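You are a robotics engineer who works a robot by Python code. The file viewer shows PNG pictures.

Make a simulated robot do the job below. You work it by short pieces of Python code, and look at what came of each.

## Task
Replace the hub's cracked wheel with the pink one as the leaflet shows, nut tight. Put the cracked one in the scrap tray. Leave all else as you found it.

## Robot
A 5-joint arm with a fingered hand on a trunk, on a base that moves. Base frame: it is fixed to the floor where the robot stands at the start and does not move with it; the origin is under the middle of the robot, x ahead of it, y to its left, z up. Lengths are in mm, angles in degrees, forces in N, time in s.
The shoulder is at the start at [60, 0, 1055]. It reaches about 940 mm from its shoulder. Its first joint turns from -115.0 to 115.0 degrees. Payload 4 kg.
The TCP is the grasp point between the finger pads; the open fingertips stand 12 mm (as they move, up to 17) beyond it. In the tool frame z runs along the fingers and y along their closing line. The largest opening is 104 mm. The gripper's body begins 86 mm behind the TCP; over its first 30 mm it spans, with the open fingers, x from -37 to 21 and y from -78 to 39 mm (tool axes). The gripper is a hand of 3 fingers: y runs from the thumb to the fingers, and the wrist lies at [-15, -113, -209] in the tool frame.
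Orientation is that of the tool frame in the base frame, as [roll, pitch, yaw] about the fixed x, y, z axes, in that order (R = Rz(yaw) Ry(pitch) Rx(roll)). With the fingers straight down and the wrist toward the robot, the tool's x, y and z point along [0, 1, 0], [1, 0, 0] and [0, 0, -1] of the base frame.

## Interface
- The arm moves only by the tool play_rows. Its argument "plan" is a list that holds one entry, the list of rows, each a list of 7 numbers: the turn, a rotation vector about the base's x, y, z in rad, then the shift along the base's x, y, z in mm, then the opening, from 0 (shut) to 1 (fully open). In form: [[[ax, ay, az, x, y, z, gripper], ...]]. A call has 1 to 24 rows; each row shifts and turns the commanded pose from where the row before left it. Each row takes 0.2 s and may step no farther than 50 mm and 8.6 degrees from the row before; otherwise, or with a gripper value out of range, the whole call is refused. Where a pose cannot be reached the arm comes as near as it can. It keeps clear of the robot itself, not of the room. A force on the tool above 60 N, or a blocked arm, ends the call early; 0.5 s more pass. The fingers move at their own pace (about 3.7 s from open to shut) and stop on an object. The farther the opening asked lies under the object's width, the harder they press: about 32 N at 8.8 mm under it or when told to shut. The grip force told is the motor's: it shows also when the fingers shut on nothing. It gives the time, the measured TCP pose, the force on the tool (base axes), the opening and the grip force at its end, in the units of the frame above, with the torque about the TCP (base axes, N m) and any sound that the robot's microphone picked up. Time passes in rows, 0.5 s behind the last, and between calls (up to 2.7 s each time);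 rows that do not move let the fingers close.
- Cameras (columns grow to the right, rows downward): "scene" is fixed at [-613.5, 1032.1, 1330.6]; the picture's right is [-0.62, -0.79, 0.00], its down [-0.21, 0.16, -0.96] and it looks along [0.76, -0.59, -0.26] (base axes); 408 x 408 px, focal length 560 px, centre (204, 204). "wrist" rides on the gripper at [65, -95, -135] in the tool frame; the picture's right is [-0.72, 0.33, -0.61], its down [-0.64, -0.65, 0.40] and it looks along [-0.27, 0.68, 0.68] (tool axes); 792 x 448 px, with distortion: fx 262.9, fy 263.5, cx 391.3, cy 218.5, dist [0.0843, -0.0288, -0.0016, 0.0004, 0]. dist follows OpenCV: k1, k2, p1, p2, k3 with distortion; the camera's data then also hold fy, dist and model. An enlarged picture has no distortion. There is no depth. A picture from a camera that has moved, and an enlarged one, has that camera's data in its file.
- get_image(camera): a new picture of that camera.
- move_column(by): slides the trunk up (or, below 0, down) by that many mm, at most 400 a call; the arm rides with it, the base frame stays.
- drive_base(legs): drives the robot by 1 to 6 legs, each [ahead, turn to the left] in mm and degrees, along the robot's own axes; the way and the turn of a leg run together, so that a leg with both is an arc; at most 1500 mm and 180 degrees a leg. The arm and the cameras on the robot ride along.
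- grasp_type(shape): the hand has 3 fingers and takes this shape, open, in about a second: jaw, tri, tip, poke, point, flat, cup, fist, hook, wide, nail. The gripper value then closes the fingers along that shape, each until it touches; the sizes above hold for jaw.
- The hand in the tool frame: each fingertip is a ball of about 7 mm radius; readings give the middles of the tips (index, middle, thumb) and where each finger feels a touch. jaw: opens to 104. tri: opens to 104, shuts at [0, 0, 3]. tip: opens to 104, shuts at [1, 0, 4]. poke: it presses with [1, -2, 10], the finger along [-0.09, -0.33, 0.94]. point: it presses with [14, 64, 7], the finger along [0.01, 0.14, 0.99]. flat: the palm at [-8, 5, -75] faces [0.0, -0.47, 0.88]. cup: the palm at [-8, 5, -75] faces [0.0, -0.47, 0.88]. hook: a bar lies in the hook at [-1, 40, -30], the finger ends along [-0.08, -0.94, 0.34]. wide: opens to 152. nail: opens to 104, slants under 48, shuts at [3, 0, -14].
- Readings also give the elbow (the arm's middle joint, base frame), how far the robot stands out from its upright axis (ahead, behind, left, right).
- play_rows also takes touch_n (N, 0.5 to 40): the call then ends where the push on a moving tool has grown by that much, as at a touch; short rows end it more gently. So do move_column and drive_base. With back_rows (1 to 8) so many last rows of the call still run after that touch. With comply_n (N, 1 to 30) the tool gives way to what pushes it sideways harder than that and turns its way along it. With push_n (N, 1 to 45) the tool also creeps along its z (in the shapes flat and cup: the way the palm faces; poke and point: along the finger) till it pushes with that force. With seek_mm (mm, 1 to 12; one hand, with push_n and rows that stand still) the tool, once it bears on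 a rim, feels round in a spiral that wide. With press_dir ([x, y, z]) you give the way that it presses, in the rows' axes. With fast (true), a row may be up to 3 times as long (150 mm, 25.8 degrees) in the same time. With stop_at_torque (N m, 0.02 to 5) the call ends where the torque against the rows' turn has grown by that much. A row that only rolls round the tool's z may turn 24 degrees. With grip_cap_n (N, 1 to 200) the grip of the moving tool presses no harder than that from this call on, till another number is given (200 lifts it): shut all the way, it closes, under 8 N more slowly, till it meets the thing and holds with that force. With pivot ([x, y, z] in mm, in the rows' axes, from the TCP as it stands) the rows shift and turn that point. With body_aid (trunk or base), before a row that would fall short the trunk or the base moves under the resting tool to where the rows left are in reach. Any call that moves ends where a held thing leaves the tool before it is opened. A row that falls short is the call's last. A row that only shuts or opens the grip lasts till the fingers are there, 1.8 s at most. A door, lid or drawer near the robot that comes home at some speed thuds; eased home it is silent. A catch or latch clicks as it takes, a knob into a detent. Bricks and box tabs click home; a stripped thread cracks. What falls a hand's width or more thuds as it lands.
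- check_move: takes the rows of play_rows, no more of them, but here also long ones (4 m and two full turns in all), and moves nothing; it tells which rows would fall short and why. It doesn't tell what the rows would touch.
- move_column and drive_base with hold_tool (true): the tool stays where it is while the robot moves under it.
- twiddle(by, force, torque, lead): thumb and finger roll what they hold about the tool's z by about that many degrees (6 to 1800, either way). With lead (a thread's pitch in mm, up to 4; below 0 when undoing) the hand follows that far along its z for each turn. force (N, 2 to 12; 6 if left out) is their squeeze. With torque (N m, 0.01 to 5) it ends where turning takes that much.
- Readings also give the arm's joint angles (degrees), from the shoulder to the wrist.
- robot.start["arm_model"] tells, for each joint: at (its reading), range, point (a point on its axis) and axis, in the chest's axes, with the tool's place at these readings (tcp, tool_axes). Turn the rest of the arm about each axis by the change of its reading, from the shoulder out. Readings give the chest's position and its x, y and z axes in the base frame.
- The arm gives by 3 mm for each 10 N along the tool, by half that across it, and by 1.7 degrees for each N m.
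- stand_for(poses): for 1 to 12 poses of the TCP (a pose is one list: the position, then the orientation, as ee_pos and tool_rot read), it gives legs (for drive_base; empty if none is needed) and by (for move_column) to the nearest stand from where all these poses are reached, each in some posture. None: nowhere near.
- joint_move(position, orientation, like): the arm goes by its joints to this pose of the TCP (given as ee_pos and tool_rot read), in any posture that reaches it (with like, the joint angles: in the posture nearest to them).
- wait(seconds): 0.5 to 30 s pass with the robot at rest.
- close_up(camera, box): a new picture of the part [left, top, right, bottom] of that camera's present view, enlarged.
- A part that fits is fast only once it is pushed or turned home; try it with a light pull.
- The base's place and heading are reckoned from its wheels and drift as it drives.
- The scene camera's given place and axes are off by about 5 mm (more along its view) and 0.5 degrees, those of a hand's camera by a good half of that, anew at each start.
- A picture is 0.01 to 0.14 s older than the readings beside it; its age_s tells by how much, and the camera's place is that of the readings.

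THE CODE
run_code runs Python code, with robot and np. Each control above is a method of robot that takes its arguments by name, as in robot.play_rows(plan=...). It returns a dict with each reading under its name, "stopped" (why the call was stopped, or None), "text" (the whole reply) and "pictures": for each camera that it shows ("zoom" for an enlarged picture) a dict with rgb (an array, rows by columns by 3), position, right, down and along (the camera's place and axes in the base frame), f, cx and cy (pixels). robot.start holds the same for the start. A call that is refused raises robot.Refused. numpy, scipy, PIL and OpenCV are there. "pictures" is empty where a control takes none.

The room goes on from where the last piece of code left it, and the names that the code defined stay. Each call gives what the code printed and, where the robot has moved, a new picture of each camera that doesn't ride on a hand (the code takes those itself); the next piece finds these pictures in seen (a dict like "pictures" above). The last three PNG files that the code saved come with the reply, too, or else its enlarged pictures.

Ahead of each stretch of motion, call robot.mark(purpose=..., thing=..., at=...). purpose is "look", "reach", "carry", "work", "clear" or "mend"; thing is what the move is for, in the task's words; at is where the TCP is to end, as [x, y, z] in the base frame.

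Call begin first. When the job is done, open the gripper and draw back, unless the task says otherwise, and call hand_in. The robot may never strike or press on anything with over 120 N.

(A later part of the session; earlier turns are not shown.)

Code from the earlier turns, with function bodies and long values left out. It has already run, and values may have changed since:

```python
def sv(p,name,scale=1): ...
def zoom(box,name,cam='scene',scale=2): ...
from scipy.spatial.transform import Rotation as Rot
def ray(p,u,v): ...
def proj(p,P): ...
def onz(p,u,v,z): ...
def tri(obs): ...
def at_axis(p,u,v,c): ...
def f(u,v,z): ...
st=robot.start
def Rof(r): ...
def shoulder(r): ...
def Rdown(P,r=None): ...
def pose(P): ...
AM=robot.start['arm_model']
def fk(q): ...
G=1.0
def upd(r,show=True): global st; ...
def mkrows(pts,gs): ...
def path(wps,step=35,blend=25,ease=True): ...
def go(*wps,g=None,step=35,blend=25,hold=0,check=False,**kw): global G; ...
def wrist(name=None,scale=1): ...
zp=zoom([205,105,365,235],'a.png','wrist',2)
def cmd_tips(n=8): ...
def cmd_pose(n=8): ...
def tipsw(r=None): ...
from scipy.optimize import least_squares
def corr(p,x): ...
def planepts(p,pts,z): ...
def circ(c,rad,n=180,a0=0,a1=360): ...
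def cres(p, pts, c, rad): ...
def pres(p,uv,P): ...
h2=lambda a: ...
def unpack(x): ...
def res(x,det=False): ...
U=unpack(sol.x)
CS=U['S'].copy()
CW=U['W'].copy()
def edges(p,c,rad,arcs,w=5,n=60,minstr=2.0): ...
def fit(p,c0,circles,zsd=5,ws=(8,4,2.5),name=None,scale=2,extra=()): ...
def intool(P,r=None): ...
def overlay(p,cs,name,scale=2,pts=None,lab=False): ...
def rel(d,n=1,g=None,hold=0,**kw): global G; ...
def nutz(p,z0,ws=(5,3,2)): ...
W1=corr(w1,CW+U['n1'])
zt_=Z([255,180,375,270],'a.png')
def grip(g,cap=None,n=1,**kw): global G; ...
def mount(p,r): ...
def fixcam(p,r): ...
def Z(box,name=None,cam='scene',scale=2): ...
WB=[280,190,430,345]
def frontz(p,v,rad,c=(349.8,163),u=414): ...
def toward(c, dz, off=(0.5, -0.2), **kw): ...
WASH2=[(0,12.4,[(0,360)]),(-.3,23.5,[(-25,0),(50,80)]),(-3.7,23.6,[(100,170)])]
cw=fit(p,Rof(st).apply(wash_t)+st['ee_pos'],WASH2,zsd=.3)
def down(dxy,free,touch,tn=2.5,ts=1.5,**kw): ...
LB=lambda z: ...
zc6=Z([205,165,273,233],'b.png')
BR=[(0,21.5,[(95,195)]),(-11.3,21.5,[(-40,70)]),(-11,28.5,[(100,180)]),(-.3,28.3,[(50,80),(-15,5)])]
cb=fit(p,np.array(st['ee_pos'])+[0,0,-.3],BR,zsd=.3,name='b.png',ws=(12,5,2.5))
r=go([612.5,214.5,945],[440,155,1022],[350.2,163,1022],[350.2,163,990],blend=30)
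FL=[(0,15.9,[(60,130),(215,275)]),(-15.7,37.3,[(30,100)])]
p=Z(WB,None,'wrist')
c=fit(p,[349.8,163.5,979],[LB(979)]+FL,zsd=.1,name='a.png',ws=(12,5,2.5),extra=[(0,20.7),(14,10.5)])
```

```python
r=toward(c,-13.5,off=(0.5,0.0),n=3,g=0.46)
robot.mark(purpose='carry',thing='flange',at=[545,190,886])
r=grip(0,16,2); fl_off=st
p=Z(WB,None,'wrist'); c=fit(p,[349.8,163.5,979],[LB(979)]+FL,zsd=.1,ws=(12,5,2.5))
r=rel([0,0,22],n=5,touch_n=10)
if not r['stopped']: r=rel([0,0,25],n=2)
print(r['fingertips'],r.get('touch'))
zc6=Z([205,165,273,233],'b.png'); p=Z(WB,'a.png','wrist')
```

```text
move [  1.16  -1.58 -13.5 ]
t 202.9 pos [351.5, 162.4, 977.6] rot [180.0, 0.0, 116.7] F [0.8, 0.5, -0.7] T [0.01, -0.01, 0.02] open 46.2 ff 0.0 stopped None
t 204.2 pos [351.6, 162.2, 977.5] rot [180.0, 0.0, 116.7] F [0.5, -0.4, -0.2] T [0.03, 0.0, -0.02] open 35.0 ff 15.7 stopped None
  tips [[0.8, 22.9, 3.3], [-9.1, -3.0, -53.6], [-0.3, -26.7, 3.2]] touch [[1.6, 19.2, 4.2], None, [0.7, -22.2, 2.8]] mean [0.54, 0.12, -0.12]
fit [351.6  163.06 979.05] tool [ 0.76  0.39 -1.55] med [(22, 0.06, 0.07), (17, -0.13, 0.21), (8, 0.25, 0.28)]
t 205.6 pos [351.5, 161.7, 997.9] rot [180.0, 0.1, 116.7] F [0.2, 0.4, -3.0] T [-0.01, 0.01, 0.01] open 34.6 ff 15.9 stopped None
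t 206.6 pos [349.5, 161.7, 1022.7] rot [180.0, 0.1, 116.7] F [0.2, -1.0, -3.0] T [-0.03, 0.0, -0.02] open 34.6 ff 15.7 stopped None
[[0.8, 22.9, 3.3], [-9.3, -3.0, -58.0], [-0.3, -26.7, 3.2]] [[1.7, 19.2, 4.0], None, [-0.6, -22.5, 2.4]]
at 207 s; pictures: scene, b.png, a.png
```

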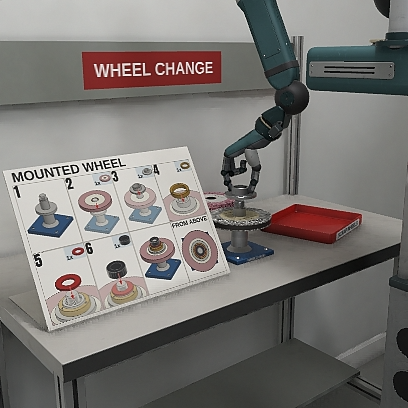

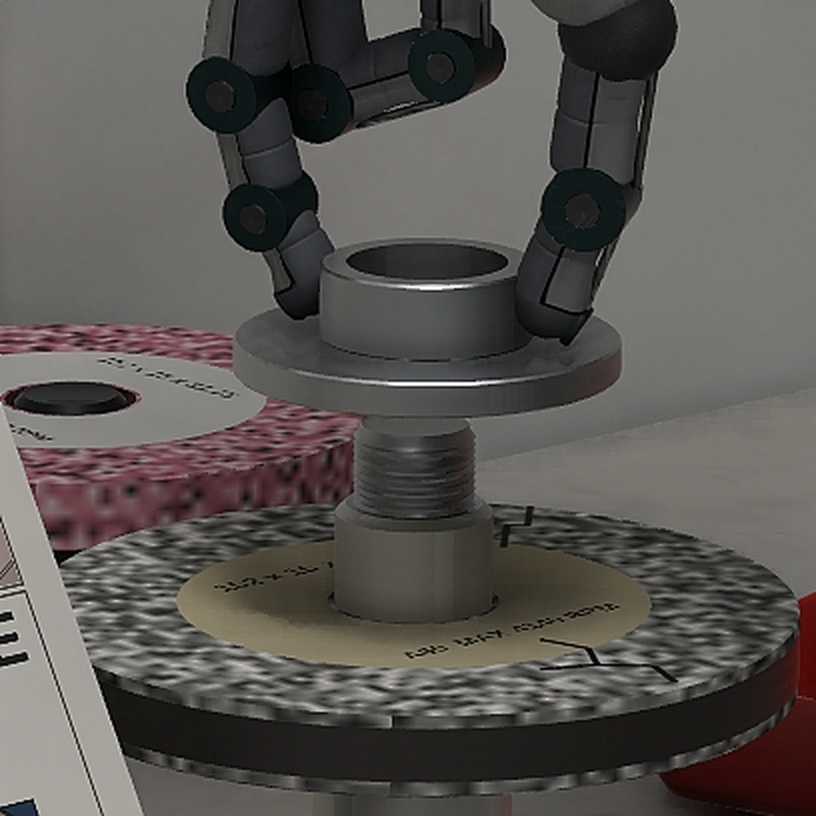

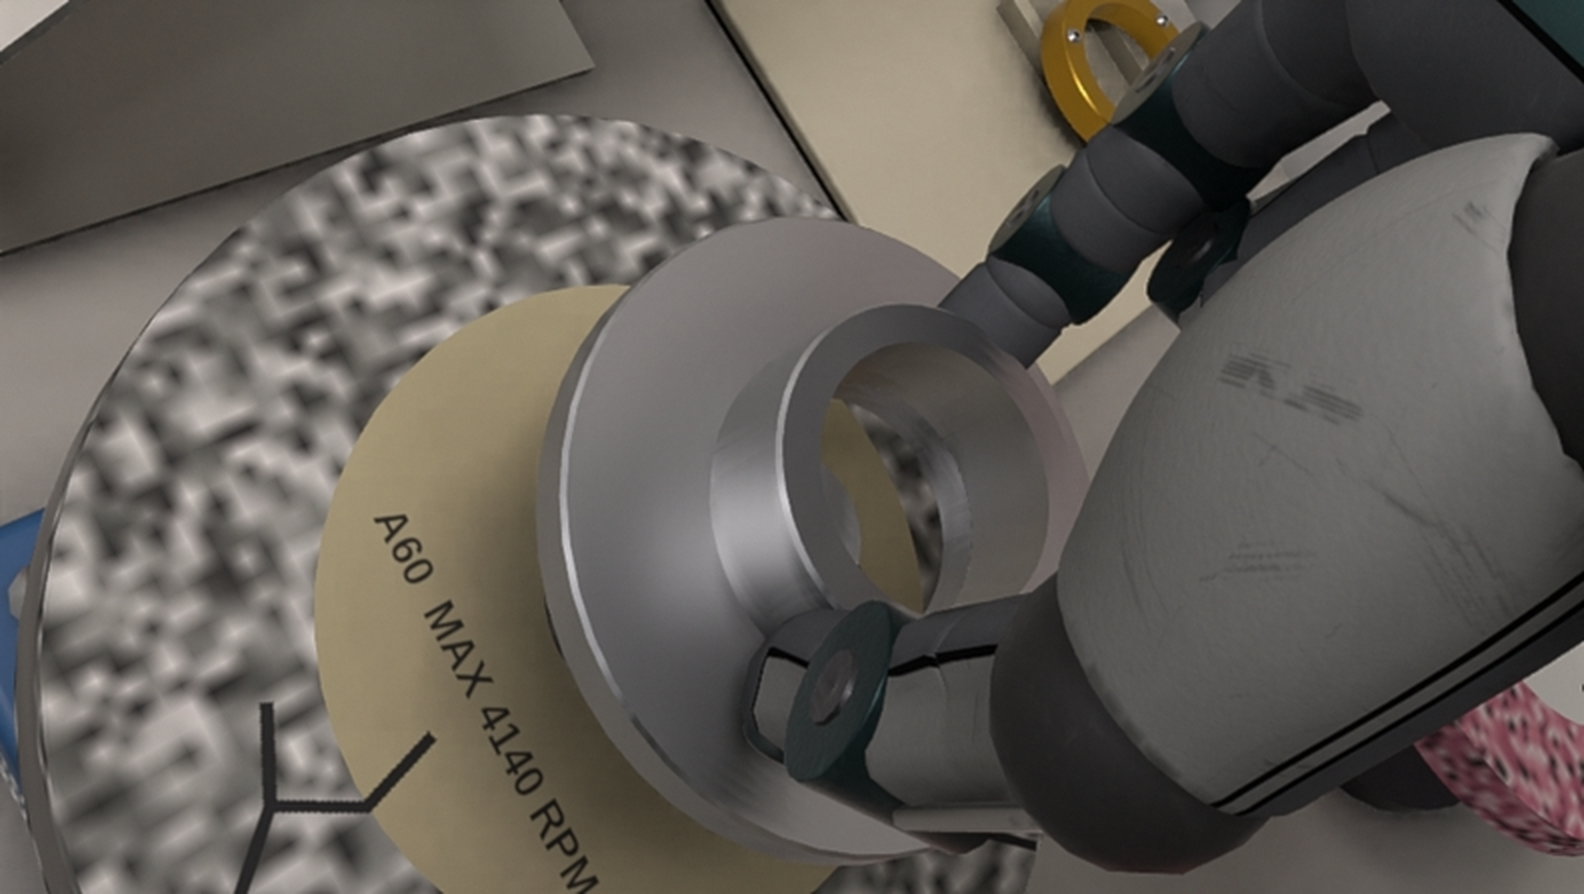

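```python
r=go([450,160,1024],[542,191,960],[542,191,894],blend=35)
r=down((0,0),4,9,tn=4)
assert r['stopped']
robot.mark(purpose='clear',thing='flange',at=[542,191,940])
r=grip(0.56); fl_put=st
FL2=[(0,15.9,[(0,360)]),(-22,37.6,[(100,180)]),(-15.7,37.3,[(40,85)])]
p=Z(WB,None,'wrist'); FLP=fit(p,[*st['ee_pos'][:2],st['ee_pos'][2]+1.7],FL2,zsd=.5,name='c.png',ws=(10,5,2.5))
robot.mark(purpose='reach',thing='cracked wheel',at=[349.8,163,936])
r=go([542,191,960],[450,160,1022],[380,162,1025],g=1.0,blend=35)
r=upd(robot.grasp_type(shape='wide')); G=1.0; print(r['text'])
zc6=Z([195,150,295,250],'b.png'); w5=wrist('a.png',2)
```

```text
t 209.0 pos [543.9, 189.6, 894.0] rot [179.9, 0.1, 109.9] F [0.0, 0.1, -2.2] T [-0.02, 0.01, 0.01] open 34.6 ff 15.9 stopped None
t 211.0 pos [543.8, 191.4, 886.5] rot [179.9, 0.0, 109.9] F [-0.3, 0.1, -0.6] T [-0.03, 0.0, -0.01] open 34.6 ff 16.0 stopped stopped in row 7: the force on the tool changed by as much as was asked; the commanded pose now lies on the row's line, as far along as the tool got
t 212.4 pos [543.6, 191.7, 886.4] rot [179.9, 0.0, 109.9] F [-0.6, -0.9, 0.7] T [0.0, 0.0, 0.05] open 59.4 ff 0.1 stopped None
  tips [[0.3, 36.4, 3.7], [-9.1, -4.2, -47.9], [1.4, -38.1, 3.6]] touch [[-0.3, 44.2, 0.6], None, None] mean [-0.51, -0.06, -0.03]
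fit [542.88 192.34 888.84] tool [ 0.84 -0.46 -2.44] med [(60, -0.06, 0.07), (7, 0.18, 0.27), (5, 0.41, 0.41)]
t 215.0 pos [379.0, 161.3, 1024.8] rot [-179.7, 0.1, 114.5] F [-0.7, 0.3, 0.0] T [-0.01, 0.04, 0.02] open 90.9 ff 0.1 stopped None
t 216.2 pos [379.1, 161.7, 1024.7] rot [-179.7, 0.1, 114.5] F [0.1, 0.3, 0.0] T [0.01, 0.01, 0.01] open 149.6 ff 0.1 stopped None
time: 216.2
ee_pos: [379.1, 161.7, 1024.7]
tool_rot: [-179.7, 0.1, 114.5]
ft_force: [0.1, 0.3, 0.0]
ft_torque: [0.01, 0.01, 0.01]
opening: 149.6
finger_force: 0.1
shape: wide
fingertips: [[6.2, 82.4, -14.3], [-11.6, 76.5, -9.9], [1.2, -83.0, -14.0]]
joint angles: [-24.4, 59.3, 0.0, 137.4, 0.0, -53.6, -0.1]
elbow: [341.3, 129.9, 1583.3]
trunk travel left (down, up): [-956.0, 34.0]
robot x, y, heading: [0.9, -2.9, 0.1]
stands out: [471.0, 286.0, 326.0, 326.0]
chest position: [1.0, -0.8, 1442.5]
chest axes: [[1.0, 0.0, -0.0001], [0.0, 1.0, -0.0001], [0.0001, 0.0001, 1.0]]
at 216 s; pictures: scene, c.png, b.png, a.png
```

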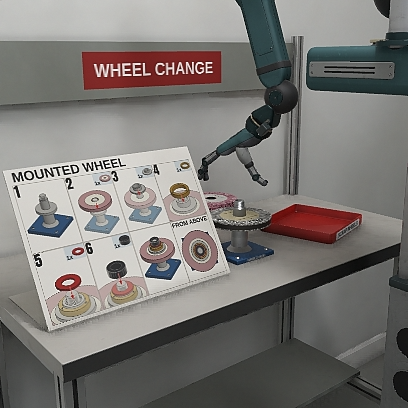

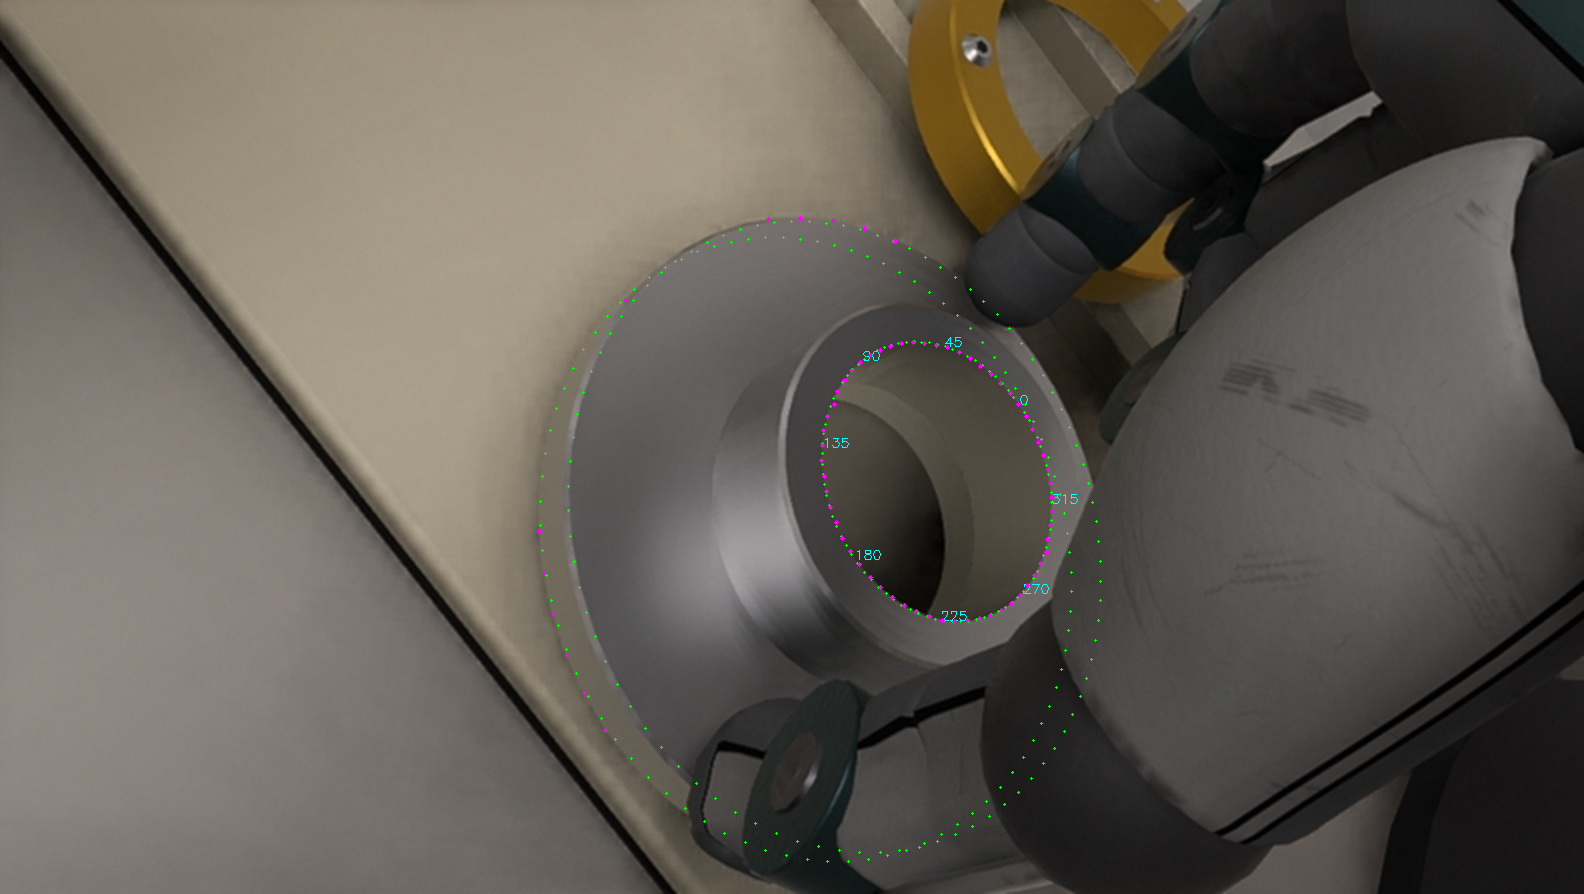

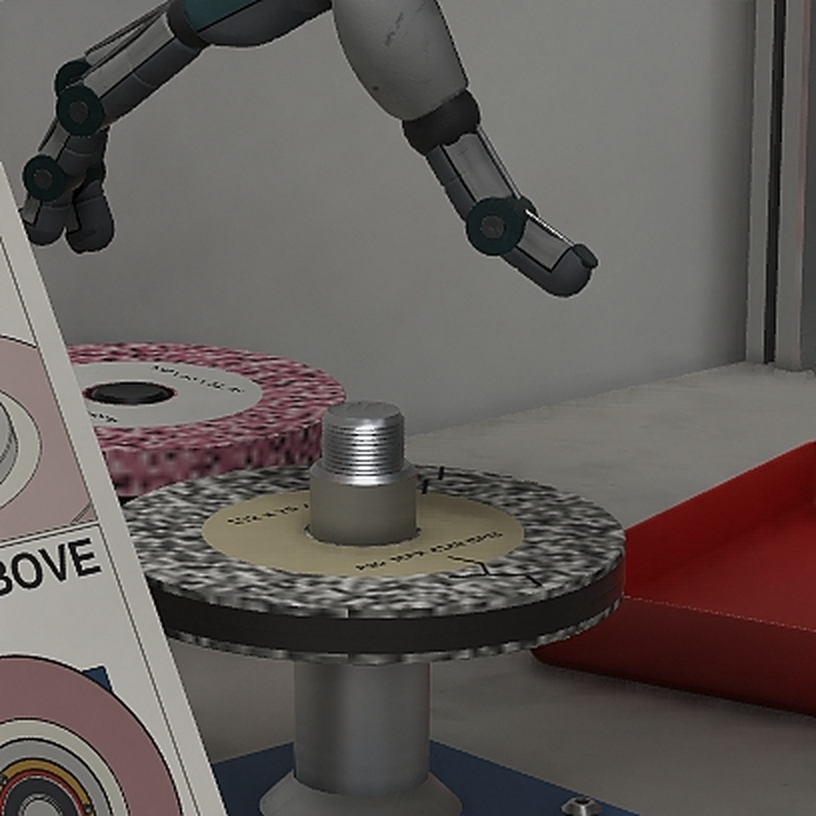

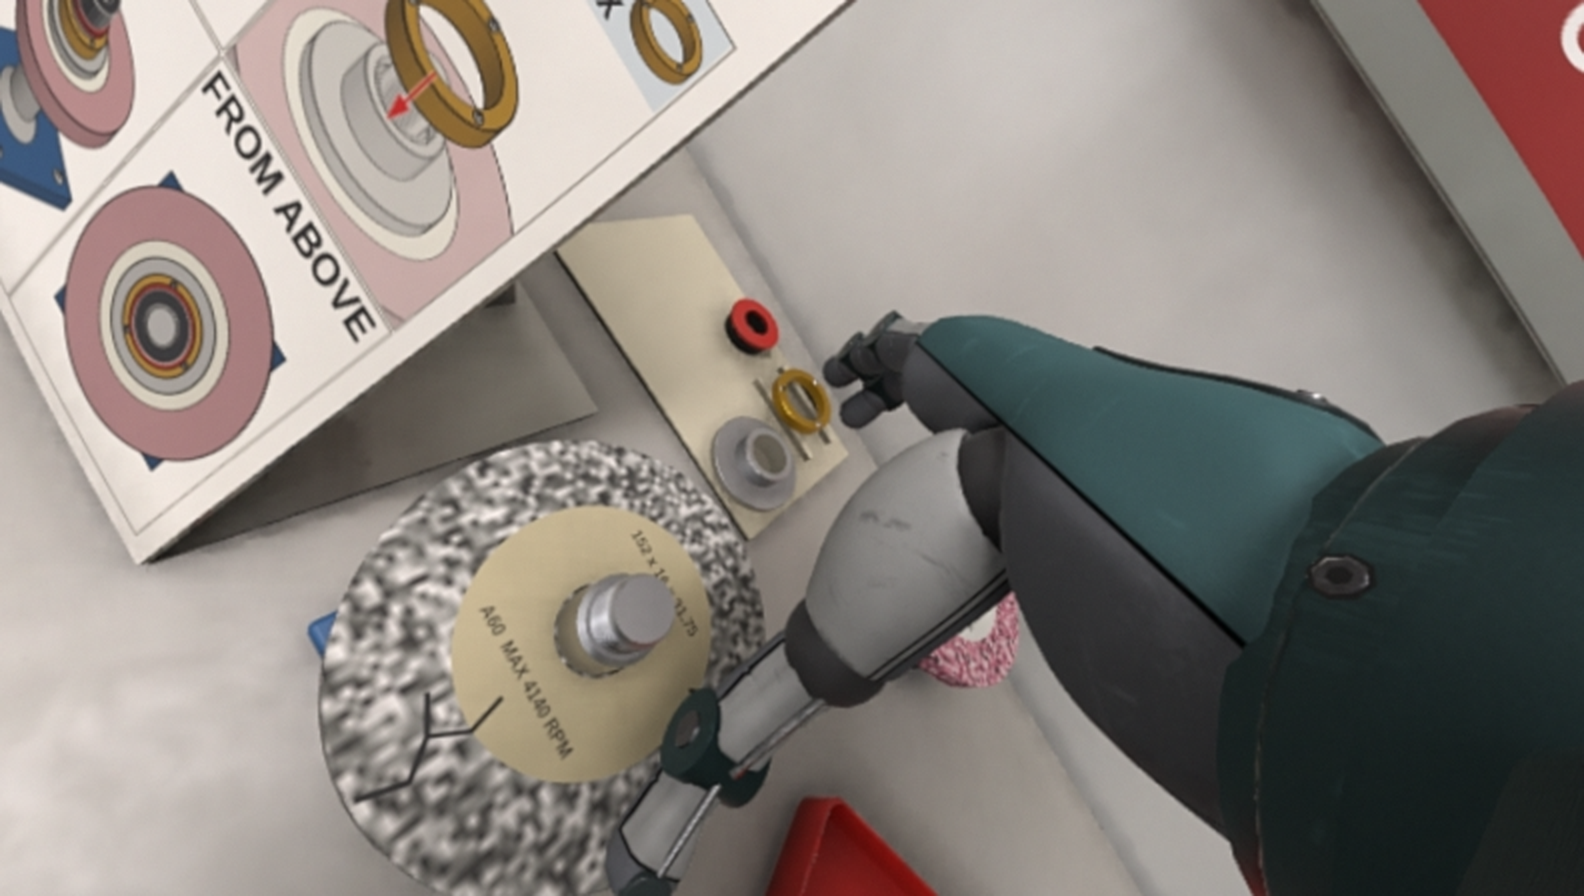

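```python
P0,R0m=fk([0,24.37,0,91.36,0,27.27,0])
TA=np.array(AM['tool_axes']); WT=TA@(np.array(AM['point'][5])-AM['tcp']); AT=TA@np.array(AM['axis'][6]); AT/=np.linalg.norm(AT)
print(WT,AT,np.degrees(np.arctan2(AT[1],AT[2])))
RD0=Rot.from_matrix(np.array([[0,1,0],[1,0,0],[0,0,-1.]]).T)
AANG=np.degrees(np.arctan2(AT[1],AT[2]))
def Rarm(P,lift,roll,S=None):
    # lift: pitch of the roll axis above its fingers-down direction; roll: last joint
    S=shoulder(st) if S is None else np.array(S,float)
    Rl=Rot.from_euler('y',-lift,degrees=True)*RD0*Rot.from_rotvec(AT*np.radians(roll))
    off=-Rl.apply(WT)[1]; d=np.array(P[:2])-S[:2]
    return Rot.from_euler('z',np.arctan2(d[1],d[0])-np.arcsin(off/np.linalg.norm(d)))*Rl
L0=90-2*AANG
for roll in (171,-171):
    print(roll,Rarm([305,143,948],L0+5,roll).as_matrix().T)
def ik(P,R,chest,q0):
    def f(x):
        p,M=fk([x[0],x[1],0,x[2],0,x[3],x[4]]); return np.r_[p+chest-P,Rot.from_matrix(M@R.as_matrix().T).as_rotvec()*200]
    s=least_squares(f,q0); return s.x,round(float(np.abs(s.fun).max()),1)
for bx in (0,-100):
    ch=np.array([bx+1,-.7,1442.5]);S=ch+[60,0,0]
    for nm,c,rr,al in (('pre',[350,163,948],98,5),('grip',[350,163,948],51,5),('up',[350,163,1015],51,15),('pink',[610,41,918],51,5)):
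        u=np.array(c)-S;u[2]=0;u/=np.linalg.norm(u);P=np.array(c)-u*rr
        print(bx,nm,P,ik(P,Rarm(P,L0+al,171,S),ch,[-20,80,130,-90,171]))
    P=np.array([612,293,878]);print(bx,'nut',ik(P,Rarm(P,0,0,S),ch,[-20,80,60,0,0]))
ZP=corr(zp,CW+U['n1'])
pts=h2([(421,590),(470,680),(560,770),(660,830),(770,848),(860,835)])
s=least_squares(lambda x:cres(ZP,pts,np.array([610.3,41,x[0]]),x[1]),[862,55]);print('stand base',s.x,s.fun)
print('tray bottom',[onz(zt_,u/2,v/2,861) for u,v in [(36,447),(522,540),(722,402)]])
for z in (885,888,891): print('tray top',z,[onz(zt_,u/2,v/2,z) for u,v in [(277,264),(731,333),(518,469)]],onz(W1,472/2,604/2,z))
print(at_axis(zt_,520/2,469/2,onz(zt_,522/2,540/2,861)))
```

```text
[ -15.08 -113.5  -209.28] [0.  0.6 0.8] 37.00041517239145
171 [[ 0.6  -0.79  0.13]
 [ 0.14 -0.06 -0.99]
 [ 0.79  0.61  0.08]]
-171 [[ 0.49 -0.86 -0.13]
 [ 0.    0.16 -0.99]
 [ 0.87  0.49  0.08]]
0 pre [264.73 114.7  948.  ] (array([ -31.81,  115.  ,  122.05, -115.05,  170.99]), 0.0)
0 grip [305.62 137.86 948.  ] (array([ -31.42,  108.83,  121.16, -107.99,  170.99]), 0.0)
0 up [ 305.62  137.86 1015.  ] (array([ -31.43,  107.05,  126.92, -121.96,  170.99]), 0.0)
0 pink [559.15  37.14 918.  ] (array([ -5.41,  97.06,  97.36, -72.42, 170.99]), 0.0)
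0 nut (array([-26.68,  90.95,  66.21, -14.17,  -0.  ]), 0.0)
-100 pre [259.67 124.99 948.  ] (array([ -24.47,  103.9 ,  119.39, -101.29,  170.99]), 0.0)
-100 grip [302.99 143.22 948.  ] (array([-24.26,  99.37, 116.45, -93.82, 170.99]), 0.0)
-100 up [ 302.99  143.22 1015.  ] (array([ -24.26,   96.42,  122.62, -107.05,  170.99]), 0.0)
-100 pink [559.1   37.73 918.  ] (array([ -4.56,  96.94,  81.42, -56.36, 170.99]), 0.0)
-100 nut (array([-23.07, 112.96,  14.98,  15.06,  -0.  ]), 0.0)
stand base [864.2   61.54] [ 0.29 -0.84 -0.65  1.08  0.47 -0.29]
tray bottom [array([444.53,   1.84, 861.  ]), array([246.94, -57.56, 861.  ]), array([ 306.56, -257.57,  861.  ])]
tray top 885 [array([ 515.74, -214.34,  885.  ]), array([ 317.36, -275.74,  885.  ]), array([255.93, -64.4 , 885.  ])] [446.4   8.3 885. ]
tray top 888 [array([ 508.14, -205.99,  888.  ]), array([ 311.1 , -266.98,  888.  ]), array([250.08, -57.07, 888.  ])] [445.68   8.56 888.  ]
tray top 891 [array([ 500.53, -197.65,  891.  ]), array([ 304.83, -258.22,  891.  ]), array([244.23, -49.74, 891.  ])] [444.96   8.83 891.  ]
(-2.0, 888.5)
at 216 s; pictures: none, as the robot has not moved
```

```python
robot.mark(purpose='reach',thing='cracked wheel',at=[303,143,948])
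r=upd(robot.grasp_type(shape='jaw')); G=1.0
r=upd(robot.drive_base(legs=[[-105,0]])); print(r['text'])
CFG=[0.,0.]
def rows_for(pts,cfgs,gs):
    rows=[];P=np.array(st['ee_pos'],float);R=Rof(st)
    for Q,c,g in zip(pts,cfgs,gs):
        Rn=Rarm(Q,*c); rv=(Rn*R.inv()).as_rotvec()
        rows.append([float(x) for x in (*rv,*(Q-P),g)]);P=np.array(Q,float);R=Rn
    return rows
p=Z([215,130,460,330],None,'wrist')
OLD=[(0,46.9,[(40,195)]),(0,76,[(0,100)]),(36.65,10.5,[(-60,60)])]
c=fit(p,[350,163.5,956.35],OLD,zsd=.2,name='a.png',ws=(14,6,3))
zc6=Z([215,150,315,250],'b.png');print(proj(zc6,tipsw())*2)
```

```text
t 217.2 pos [379.0, 161.8, 1024.7] rot [-179.7, 0.1, 114.5] F [-0.1, -0.4, 1.6] T [0.01, -0.01, 0.0] open 96.2 ff 0.1 stopped None
t 219.1 pos [274.8, 160.1, 1025.5] rot [179.9, 0.1, 114.5] F [-0.5, -0.4, 0.6] T [0.03, -0.02, -0.02] open 95.6 ff 0.0 stopped None
time: 219.1
ee_pos: [274.8, 160.1, 1025.5]
tool_rot: [179.9, 0.1, 114.5]
ft_force: [-0.5, -0.4, 0.6]
ft_torque: [0.03, -0.02, -0.02]
opening: 95.6
finger_force: 0.0
shape: jaw
fingertips: [[6.1, 58.8, 2.3], [-11.4, 58.8, 2.9], [0.0, -59.3, 1.7]]
joint angles: [-24.5, 59.4, 0.0, 137.5, 0.0, -53.8, -0.1]
elbow: [240.4, 128.5, 1583.9]
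trunk travel left (down, up): [-956.0, 34.0]
robot x, y, heading: [-104.6, 2.2, -0.0]
stands out: [456.0, 286.0, 326.0, 326.0]
chest position: [-103.2, 0.2, 1443.0]
chest axes: [[1.0, -0.0013, 0.0011], [0.0013, 1.0, -0.0002], [-0.0011, 0.0002, 1.0]]
fit [350.99 161.21 956.65] tool [-30.47  69.67  69.02] med [(23, 0.26, 0.29), (11, -0.28, 0.44), (18, 0.41, 0.41)]
[[185.84 337.9 ]
 [210.89 326.59]
 [594.55 375.26]]
at 221 s; pictures: scene, a.png, b.png
```

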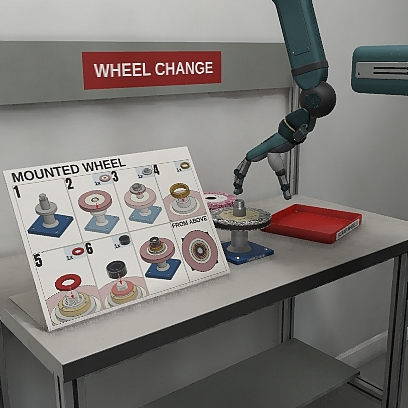

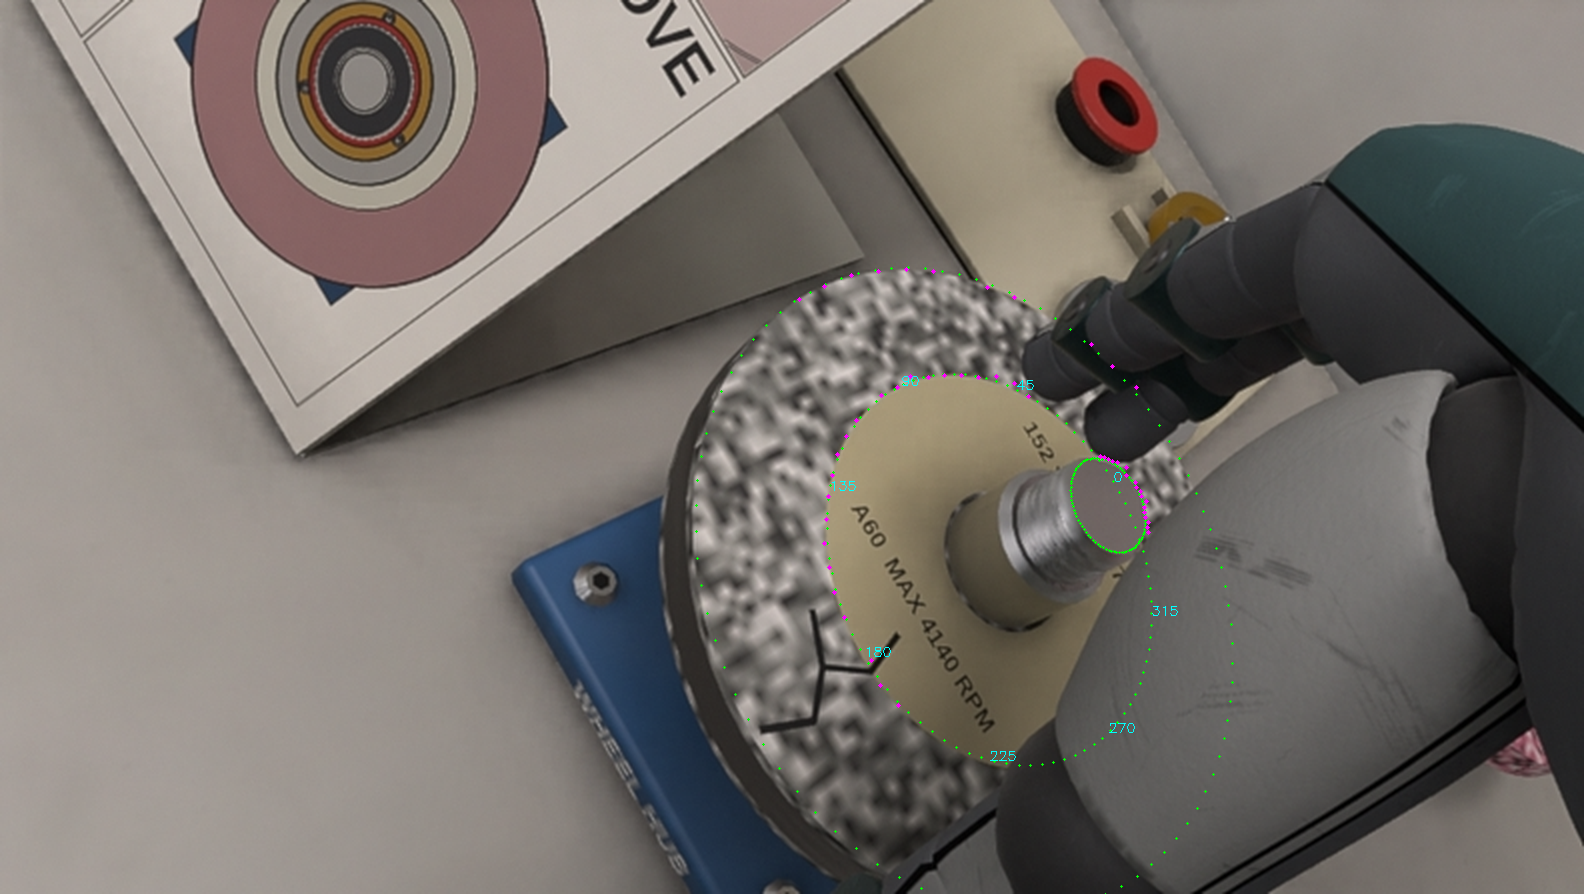

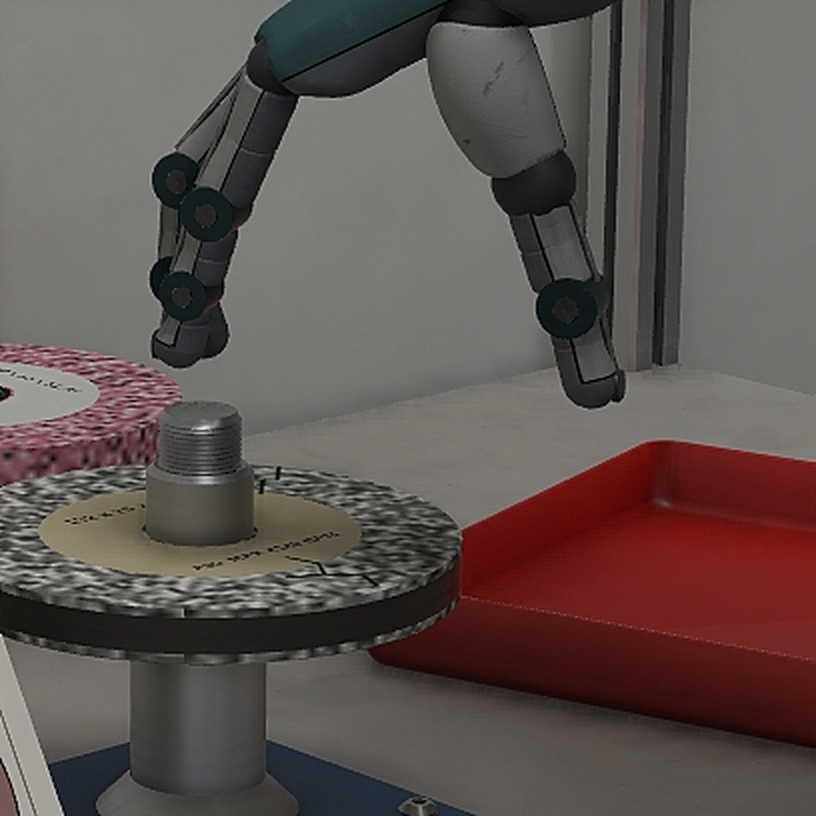

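```python
DW=np.array([0.7,-2.4,0.5])
def Z(box,name=None,cam='scene',scale=2):
    p=robot.close_up(camera=cam,box=box)['pictures']['zoom']
    if name: sv(p,name,scale)
    if cam=='wrist': return fixcam(p,st)
    q=corr(p,CS); q['position']=q['position']+DW; q['raw']=p; q['st']=st
    return q
def side(C,dist,al,roll=171,xo=-1.0):
    P=np.array(C,float)
    for _ in range(8):
        R=Rarm(P,L0+al,roll); u=R.apply([0,0,1]);u[2]=0;u/=np.linalg.norm(u); x=np.array([u[1],-u[0],0])
        P=np.array(C)-u*dist-x*xo
    return P
def move(wps,cfg=None,g=None,n=None,step=35,blend=25,check=False,win=(0,1),**kw):
    global G,CFG
    cfg=CFG if cfg is None else cfg
    if n:
        W=np.array([st['ee_pos']]+[list(w) for w in wps],float)
        L=len(path(wps,0.5,blend,False))*0.5; step=L/(n-1)*1.001
    pts=path(wps,step,blend); m=len(pts)
    w=np.ones(m)
    if m>2: w[0]=w[-1]=.5
    t=np.clip((np.cumsum(w)/w.sum()-win[0])/(win[1]-win[0]),0,1)
    cf=[np.array(CFG)*(1-x)+np.array(cfg)*x for x in t]
    gg=G if g is None else g
    rows=rows_for(pts,cf,[gg]*m)
    if check: print(m,'rows, max turn',np.degrees(np.linalg.norm(np.array(rows)[:,:3],axis=1).max()),robot.check_move(plan=[rows])['text']);return
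    G=gg;CFG=list(cfg)
    r=upd(robot.play_rows(plan=[rows],**kw));print('  q',r['joint angles']);return r
HC=np.array([351,161.2,948.5])
pre=side(HC,100,6);print(pre)
move([[245,125,1015],side(HC,112,6)+[0,0,8],pre],[L0+6,171],g=0.34,n=24,check=True)
```

```text
[262.77 114.13 948.5 ]
24 rows, max turn 8.346139852474602 every row is in reach
fingertips at the last pose, as now bent (base frame): [[277.0, 106.0, 890.0], [270.0, 122.0, 888.0], [257.0, 120.0, 1005.0]]
at 223 s; pictures: scene
```

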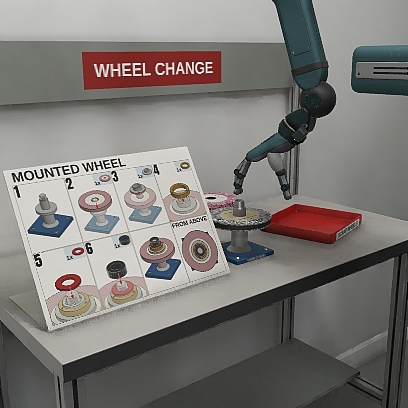

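```python
r=move([[245,125,1015],side(HC,112,6)+[0,0,8],pre],[L0+6,171],g=0.34,n=24); print(r['text'])
zc6=Z([215,170,315,270],'b.png');print(proj(zc6,tipsw())*2)
p=Z([250,130,500,380],None,'wrist'); overlay(p,[(HC+[0,0,8],46.9),(HC+[0,0,8],76),(HC+[0,0,-8],76),(HC+[0,0,44.8],10.5)],'a.png')
```

```text
t 230.5 pos [263.5, 115.2, 947.4] rot [-84.2, -7.6, -63.3] F [0.3, -0.1, 0.6] T [0.01, 0.02, 0.07] open 35.5 ff 0.1 stopped None
  q [-22.3, 104.3, 0.0, 118.3, 0.0, -101.8, 171.1]
time: 230.5
ee_pos: [263.5, 115.2, 947.4]
tool_rot: [-84.2, -7.6, -63.3]
ft_force: [0.3, -0.1, 0.6]
ft_torque: [0.01, 0.02, 0.07]
opening: 35.5
finger_force: 0.1
shape: jaw
fingertips: [[6.2, 24.8, 3.9], [-11.2, 24.6, 4.3], [-0.6, -26.2, 4.3]]
joint angles: [-22.3, 104.3, 0.0, 118.3, 0.0, -101.8, 171.1]
elbow: [252.9, 120.8, 1320.6]
joints allow a turn about the tool's z of: [0.0, 0.0]
trunk travel left (down, up): [-956.0, 34.0]
robot x, y, heading: [-104.4, 2.2, -0.0]
stands out: [439.0, 286.0, 326.0, 326.0]
chest position: [-102.8, 0.7, 1443.2]
chest axes: [[1.0, -0.0013, 0.0], [0.0013, 1.0, -0.0002], [0.0, 0.0002, 1.0]]
[[509.37 502.41]
 [489.13 526.24]
 [514.93 350.87]]
at 230 s; pictures: scene, b.png, a.png
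```

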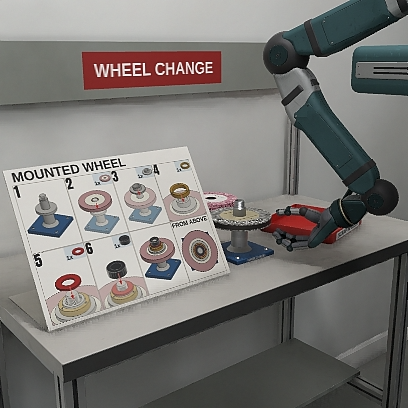

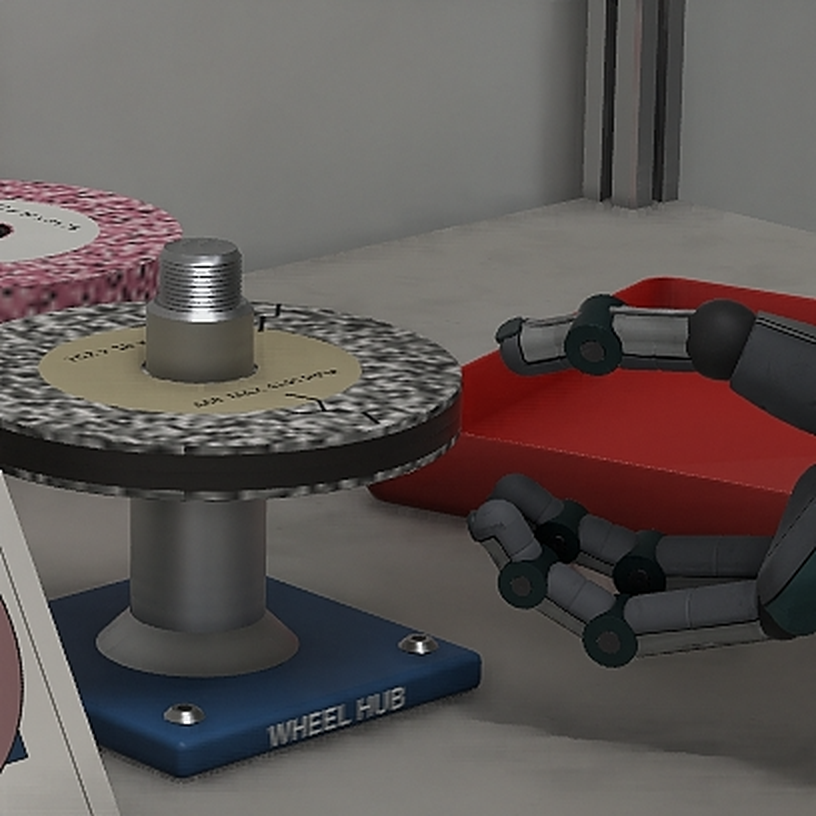

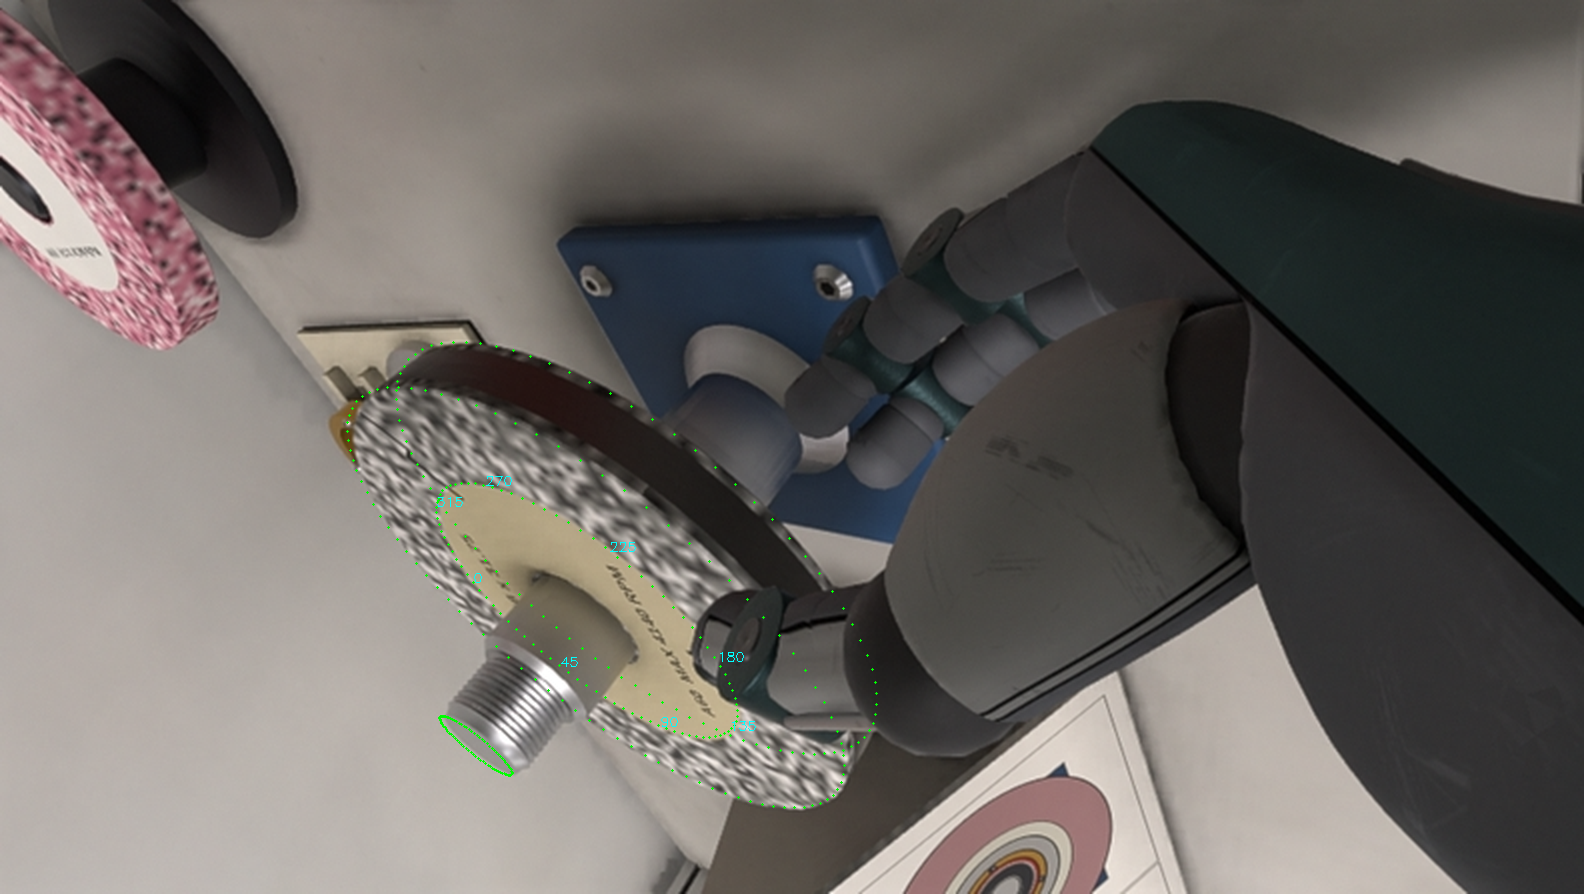

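```python
HC=np.array([351,161.4,948.5])
r=move([side(HC,53.5,6)+[0,0,0.5]],g=0.28,step=5,touch_n=4)
robot.mark(purpose='carry',thing='cracked wheel',at=[350,-125,905])
r=grip(0,200,3); old_grip=st; print(r['text'])
zc6=Z([215,180,305,270],'b.png');print(proj(zc6,tipsw())*2)
WS=[250,150,480,400]
p=Z(WS,None,'wrist'); overlay(p,[(HC+[0,0,8],46.9),(HC+[0,0,8],76),(HC+[0,0,-8],76),(HC+[0,0,44.8],10.5)],'a.png')
```

```text
t 233.7 pos [304.2, 135.9, 949.1] rot [-84.2, -7.6, -62.6] F [0.0, 0.4, -0.3] T [0.01, 0.01, 0.03] open 29.8 ff 0.1 stopped None
  q [-22.9, 99.9, 0.0, 115.7, 0.0, -94.7, 171.3]
t 235.5 pos [304.5, 135.5, 948.7] rot [-84.4, -7.7, -62.7] F [0.9, 1.2, -0.2] T [-0.09, 0.04, -0.01] open 11.2 ff 31.3 stopped None
  tips [[4.7, 13.7, 2.6], [-11.0, 12.3, 3.5], [-0.1, -12.6, 1.7]] touch [[5.6, 9.7, 4.0], [-10.4, 8.3, 4.3], [-0.2, -8.5, 2.0]] mean [0.07, 0.03, -0.27]
time: 235.5
ee_pos: [304.5, 135.5, 948.7]
tool_rot: [-84.4, -7.7, -62.7]
ft_force: [0.9, 1.2, -0.2]
mean force: [0.07, 0.03, -0.27]
ft_torque: [-0.09, 0.04, -0.01]
opening: 11.2
finger_force: 31.3
shape: jaw
fingertips: [[4.7, 13.7, 2.6], [-11.0, 12.3, 3.5], [-0.1, -12.6, 1.7]]
touch: [[5.6, 9.7, 4.0], [-10.4, 8.3, 4.3], [-0.2, -8.5, 2.0]]
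joint angles: [-22.8, 99.8, 0.0, 115.8, 0.0, -94.5, 171.1]
elbow: [257.7, 127.5, 1344.7]
joints allow a turn about the tool's z of: [0.0, 0.0]
trunk travel left (down, up): [-956.0, 34.0]
robot x, y, heading: [-104.4, 2.2, -0.0]
stands out: [445.0, 286.0, 326.0, 326.0]
chest position: [-102.7, 1.0, 1443.3]
chest axes: [[1.0, -0.0012, -0.0001], [0.0012, 1.0, -0.0004], [0.0001, 0.0004, 1.0]]
[[404.85 406.96]
 [382.09 425.55]
 [408.63 323.96]]
at 236 s; pictures: scene, b.png, a.png
```

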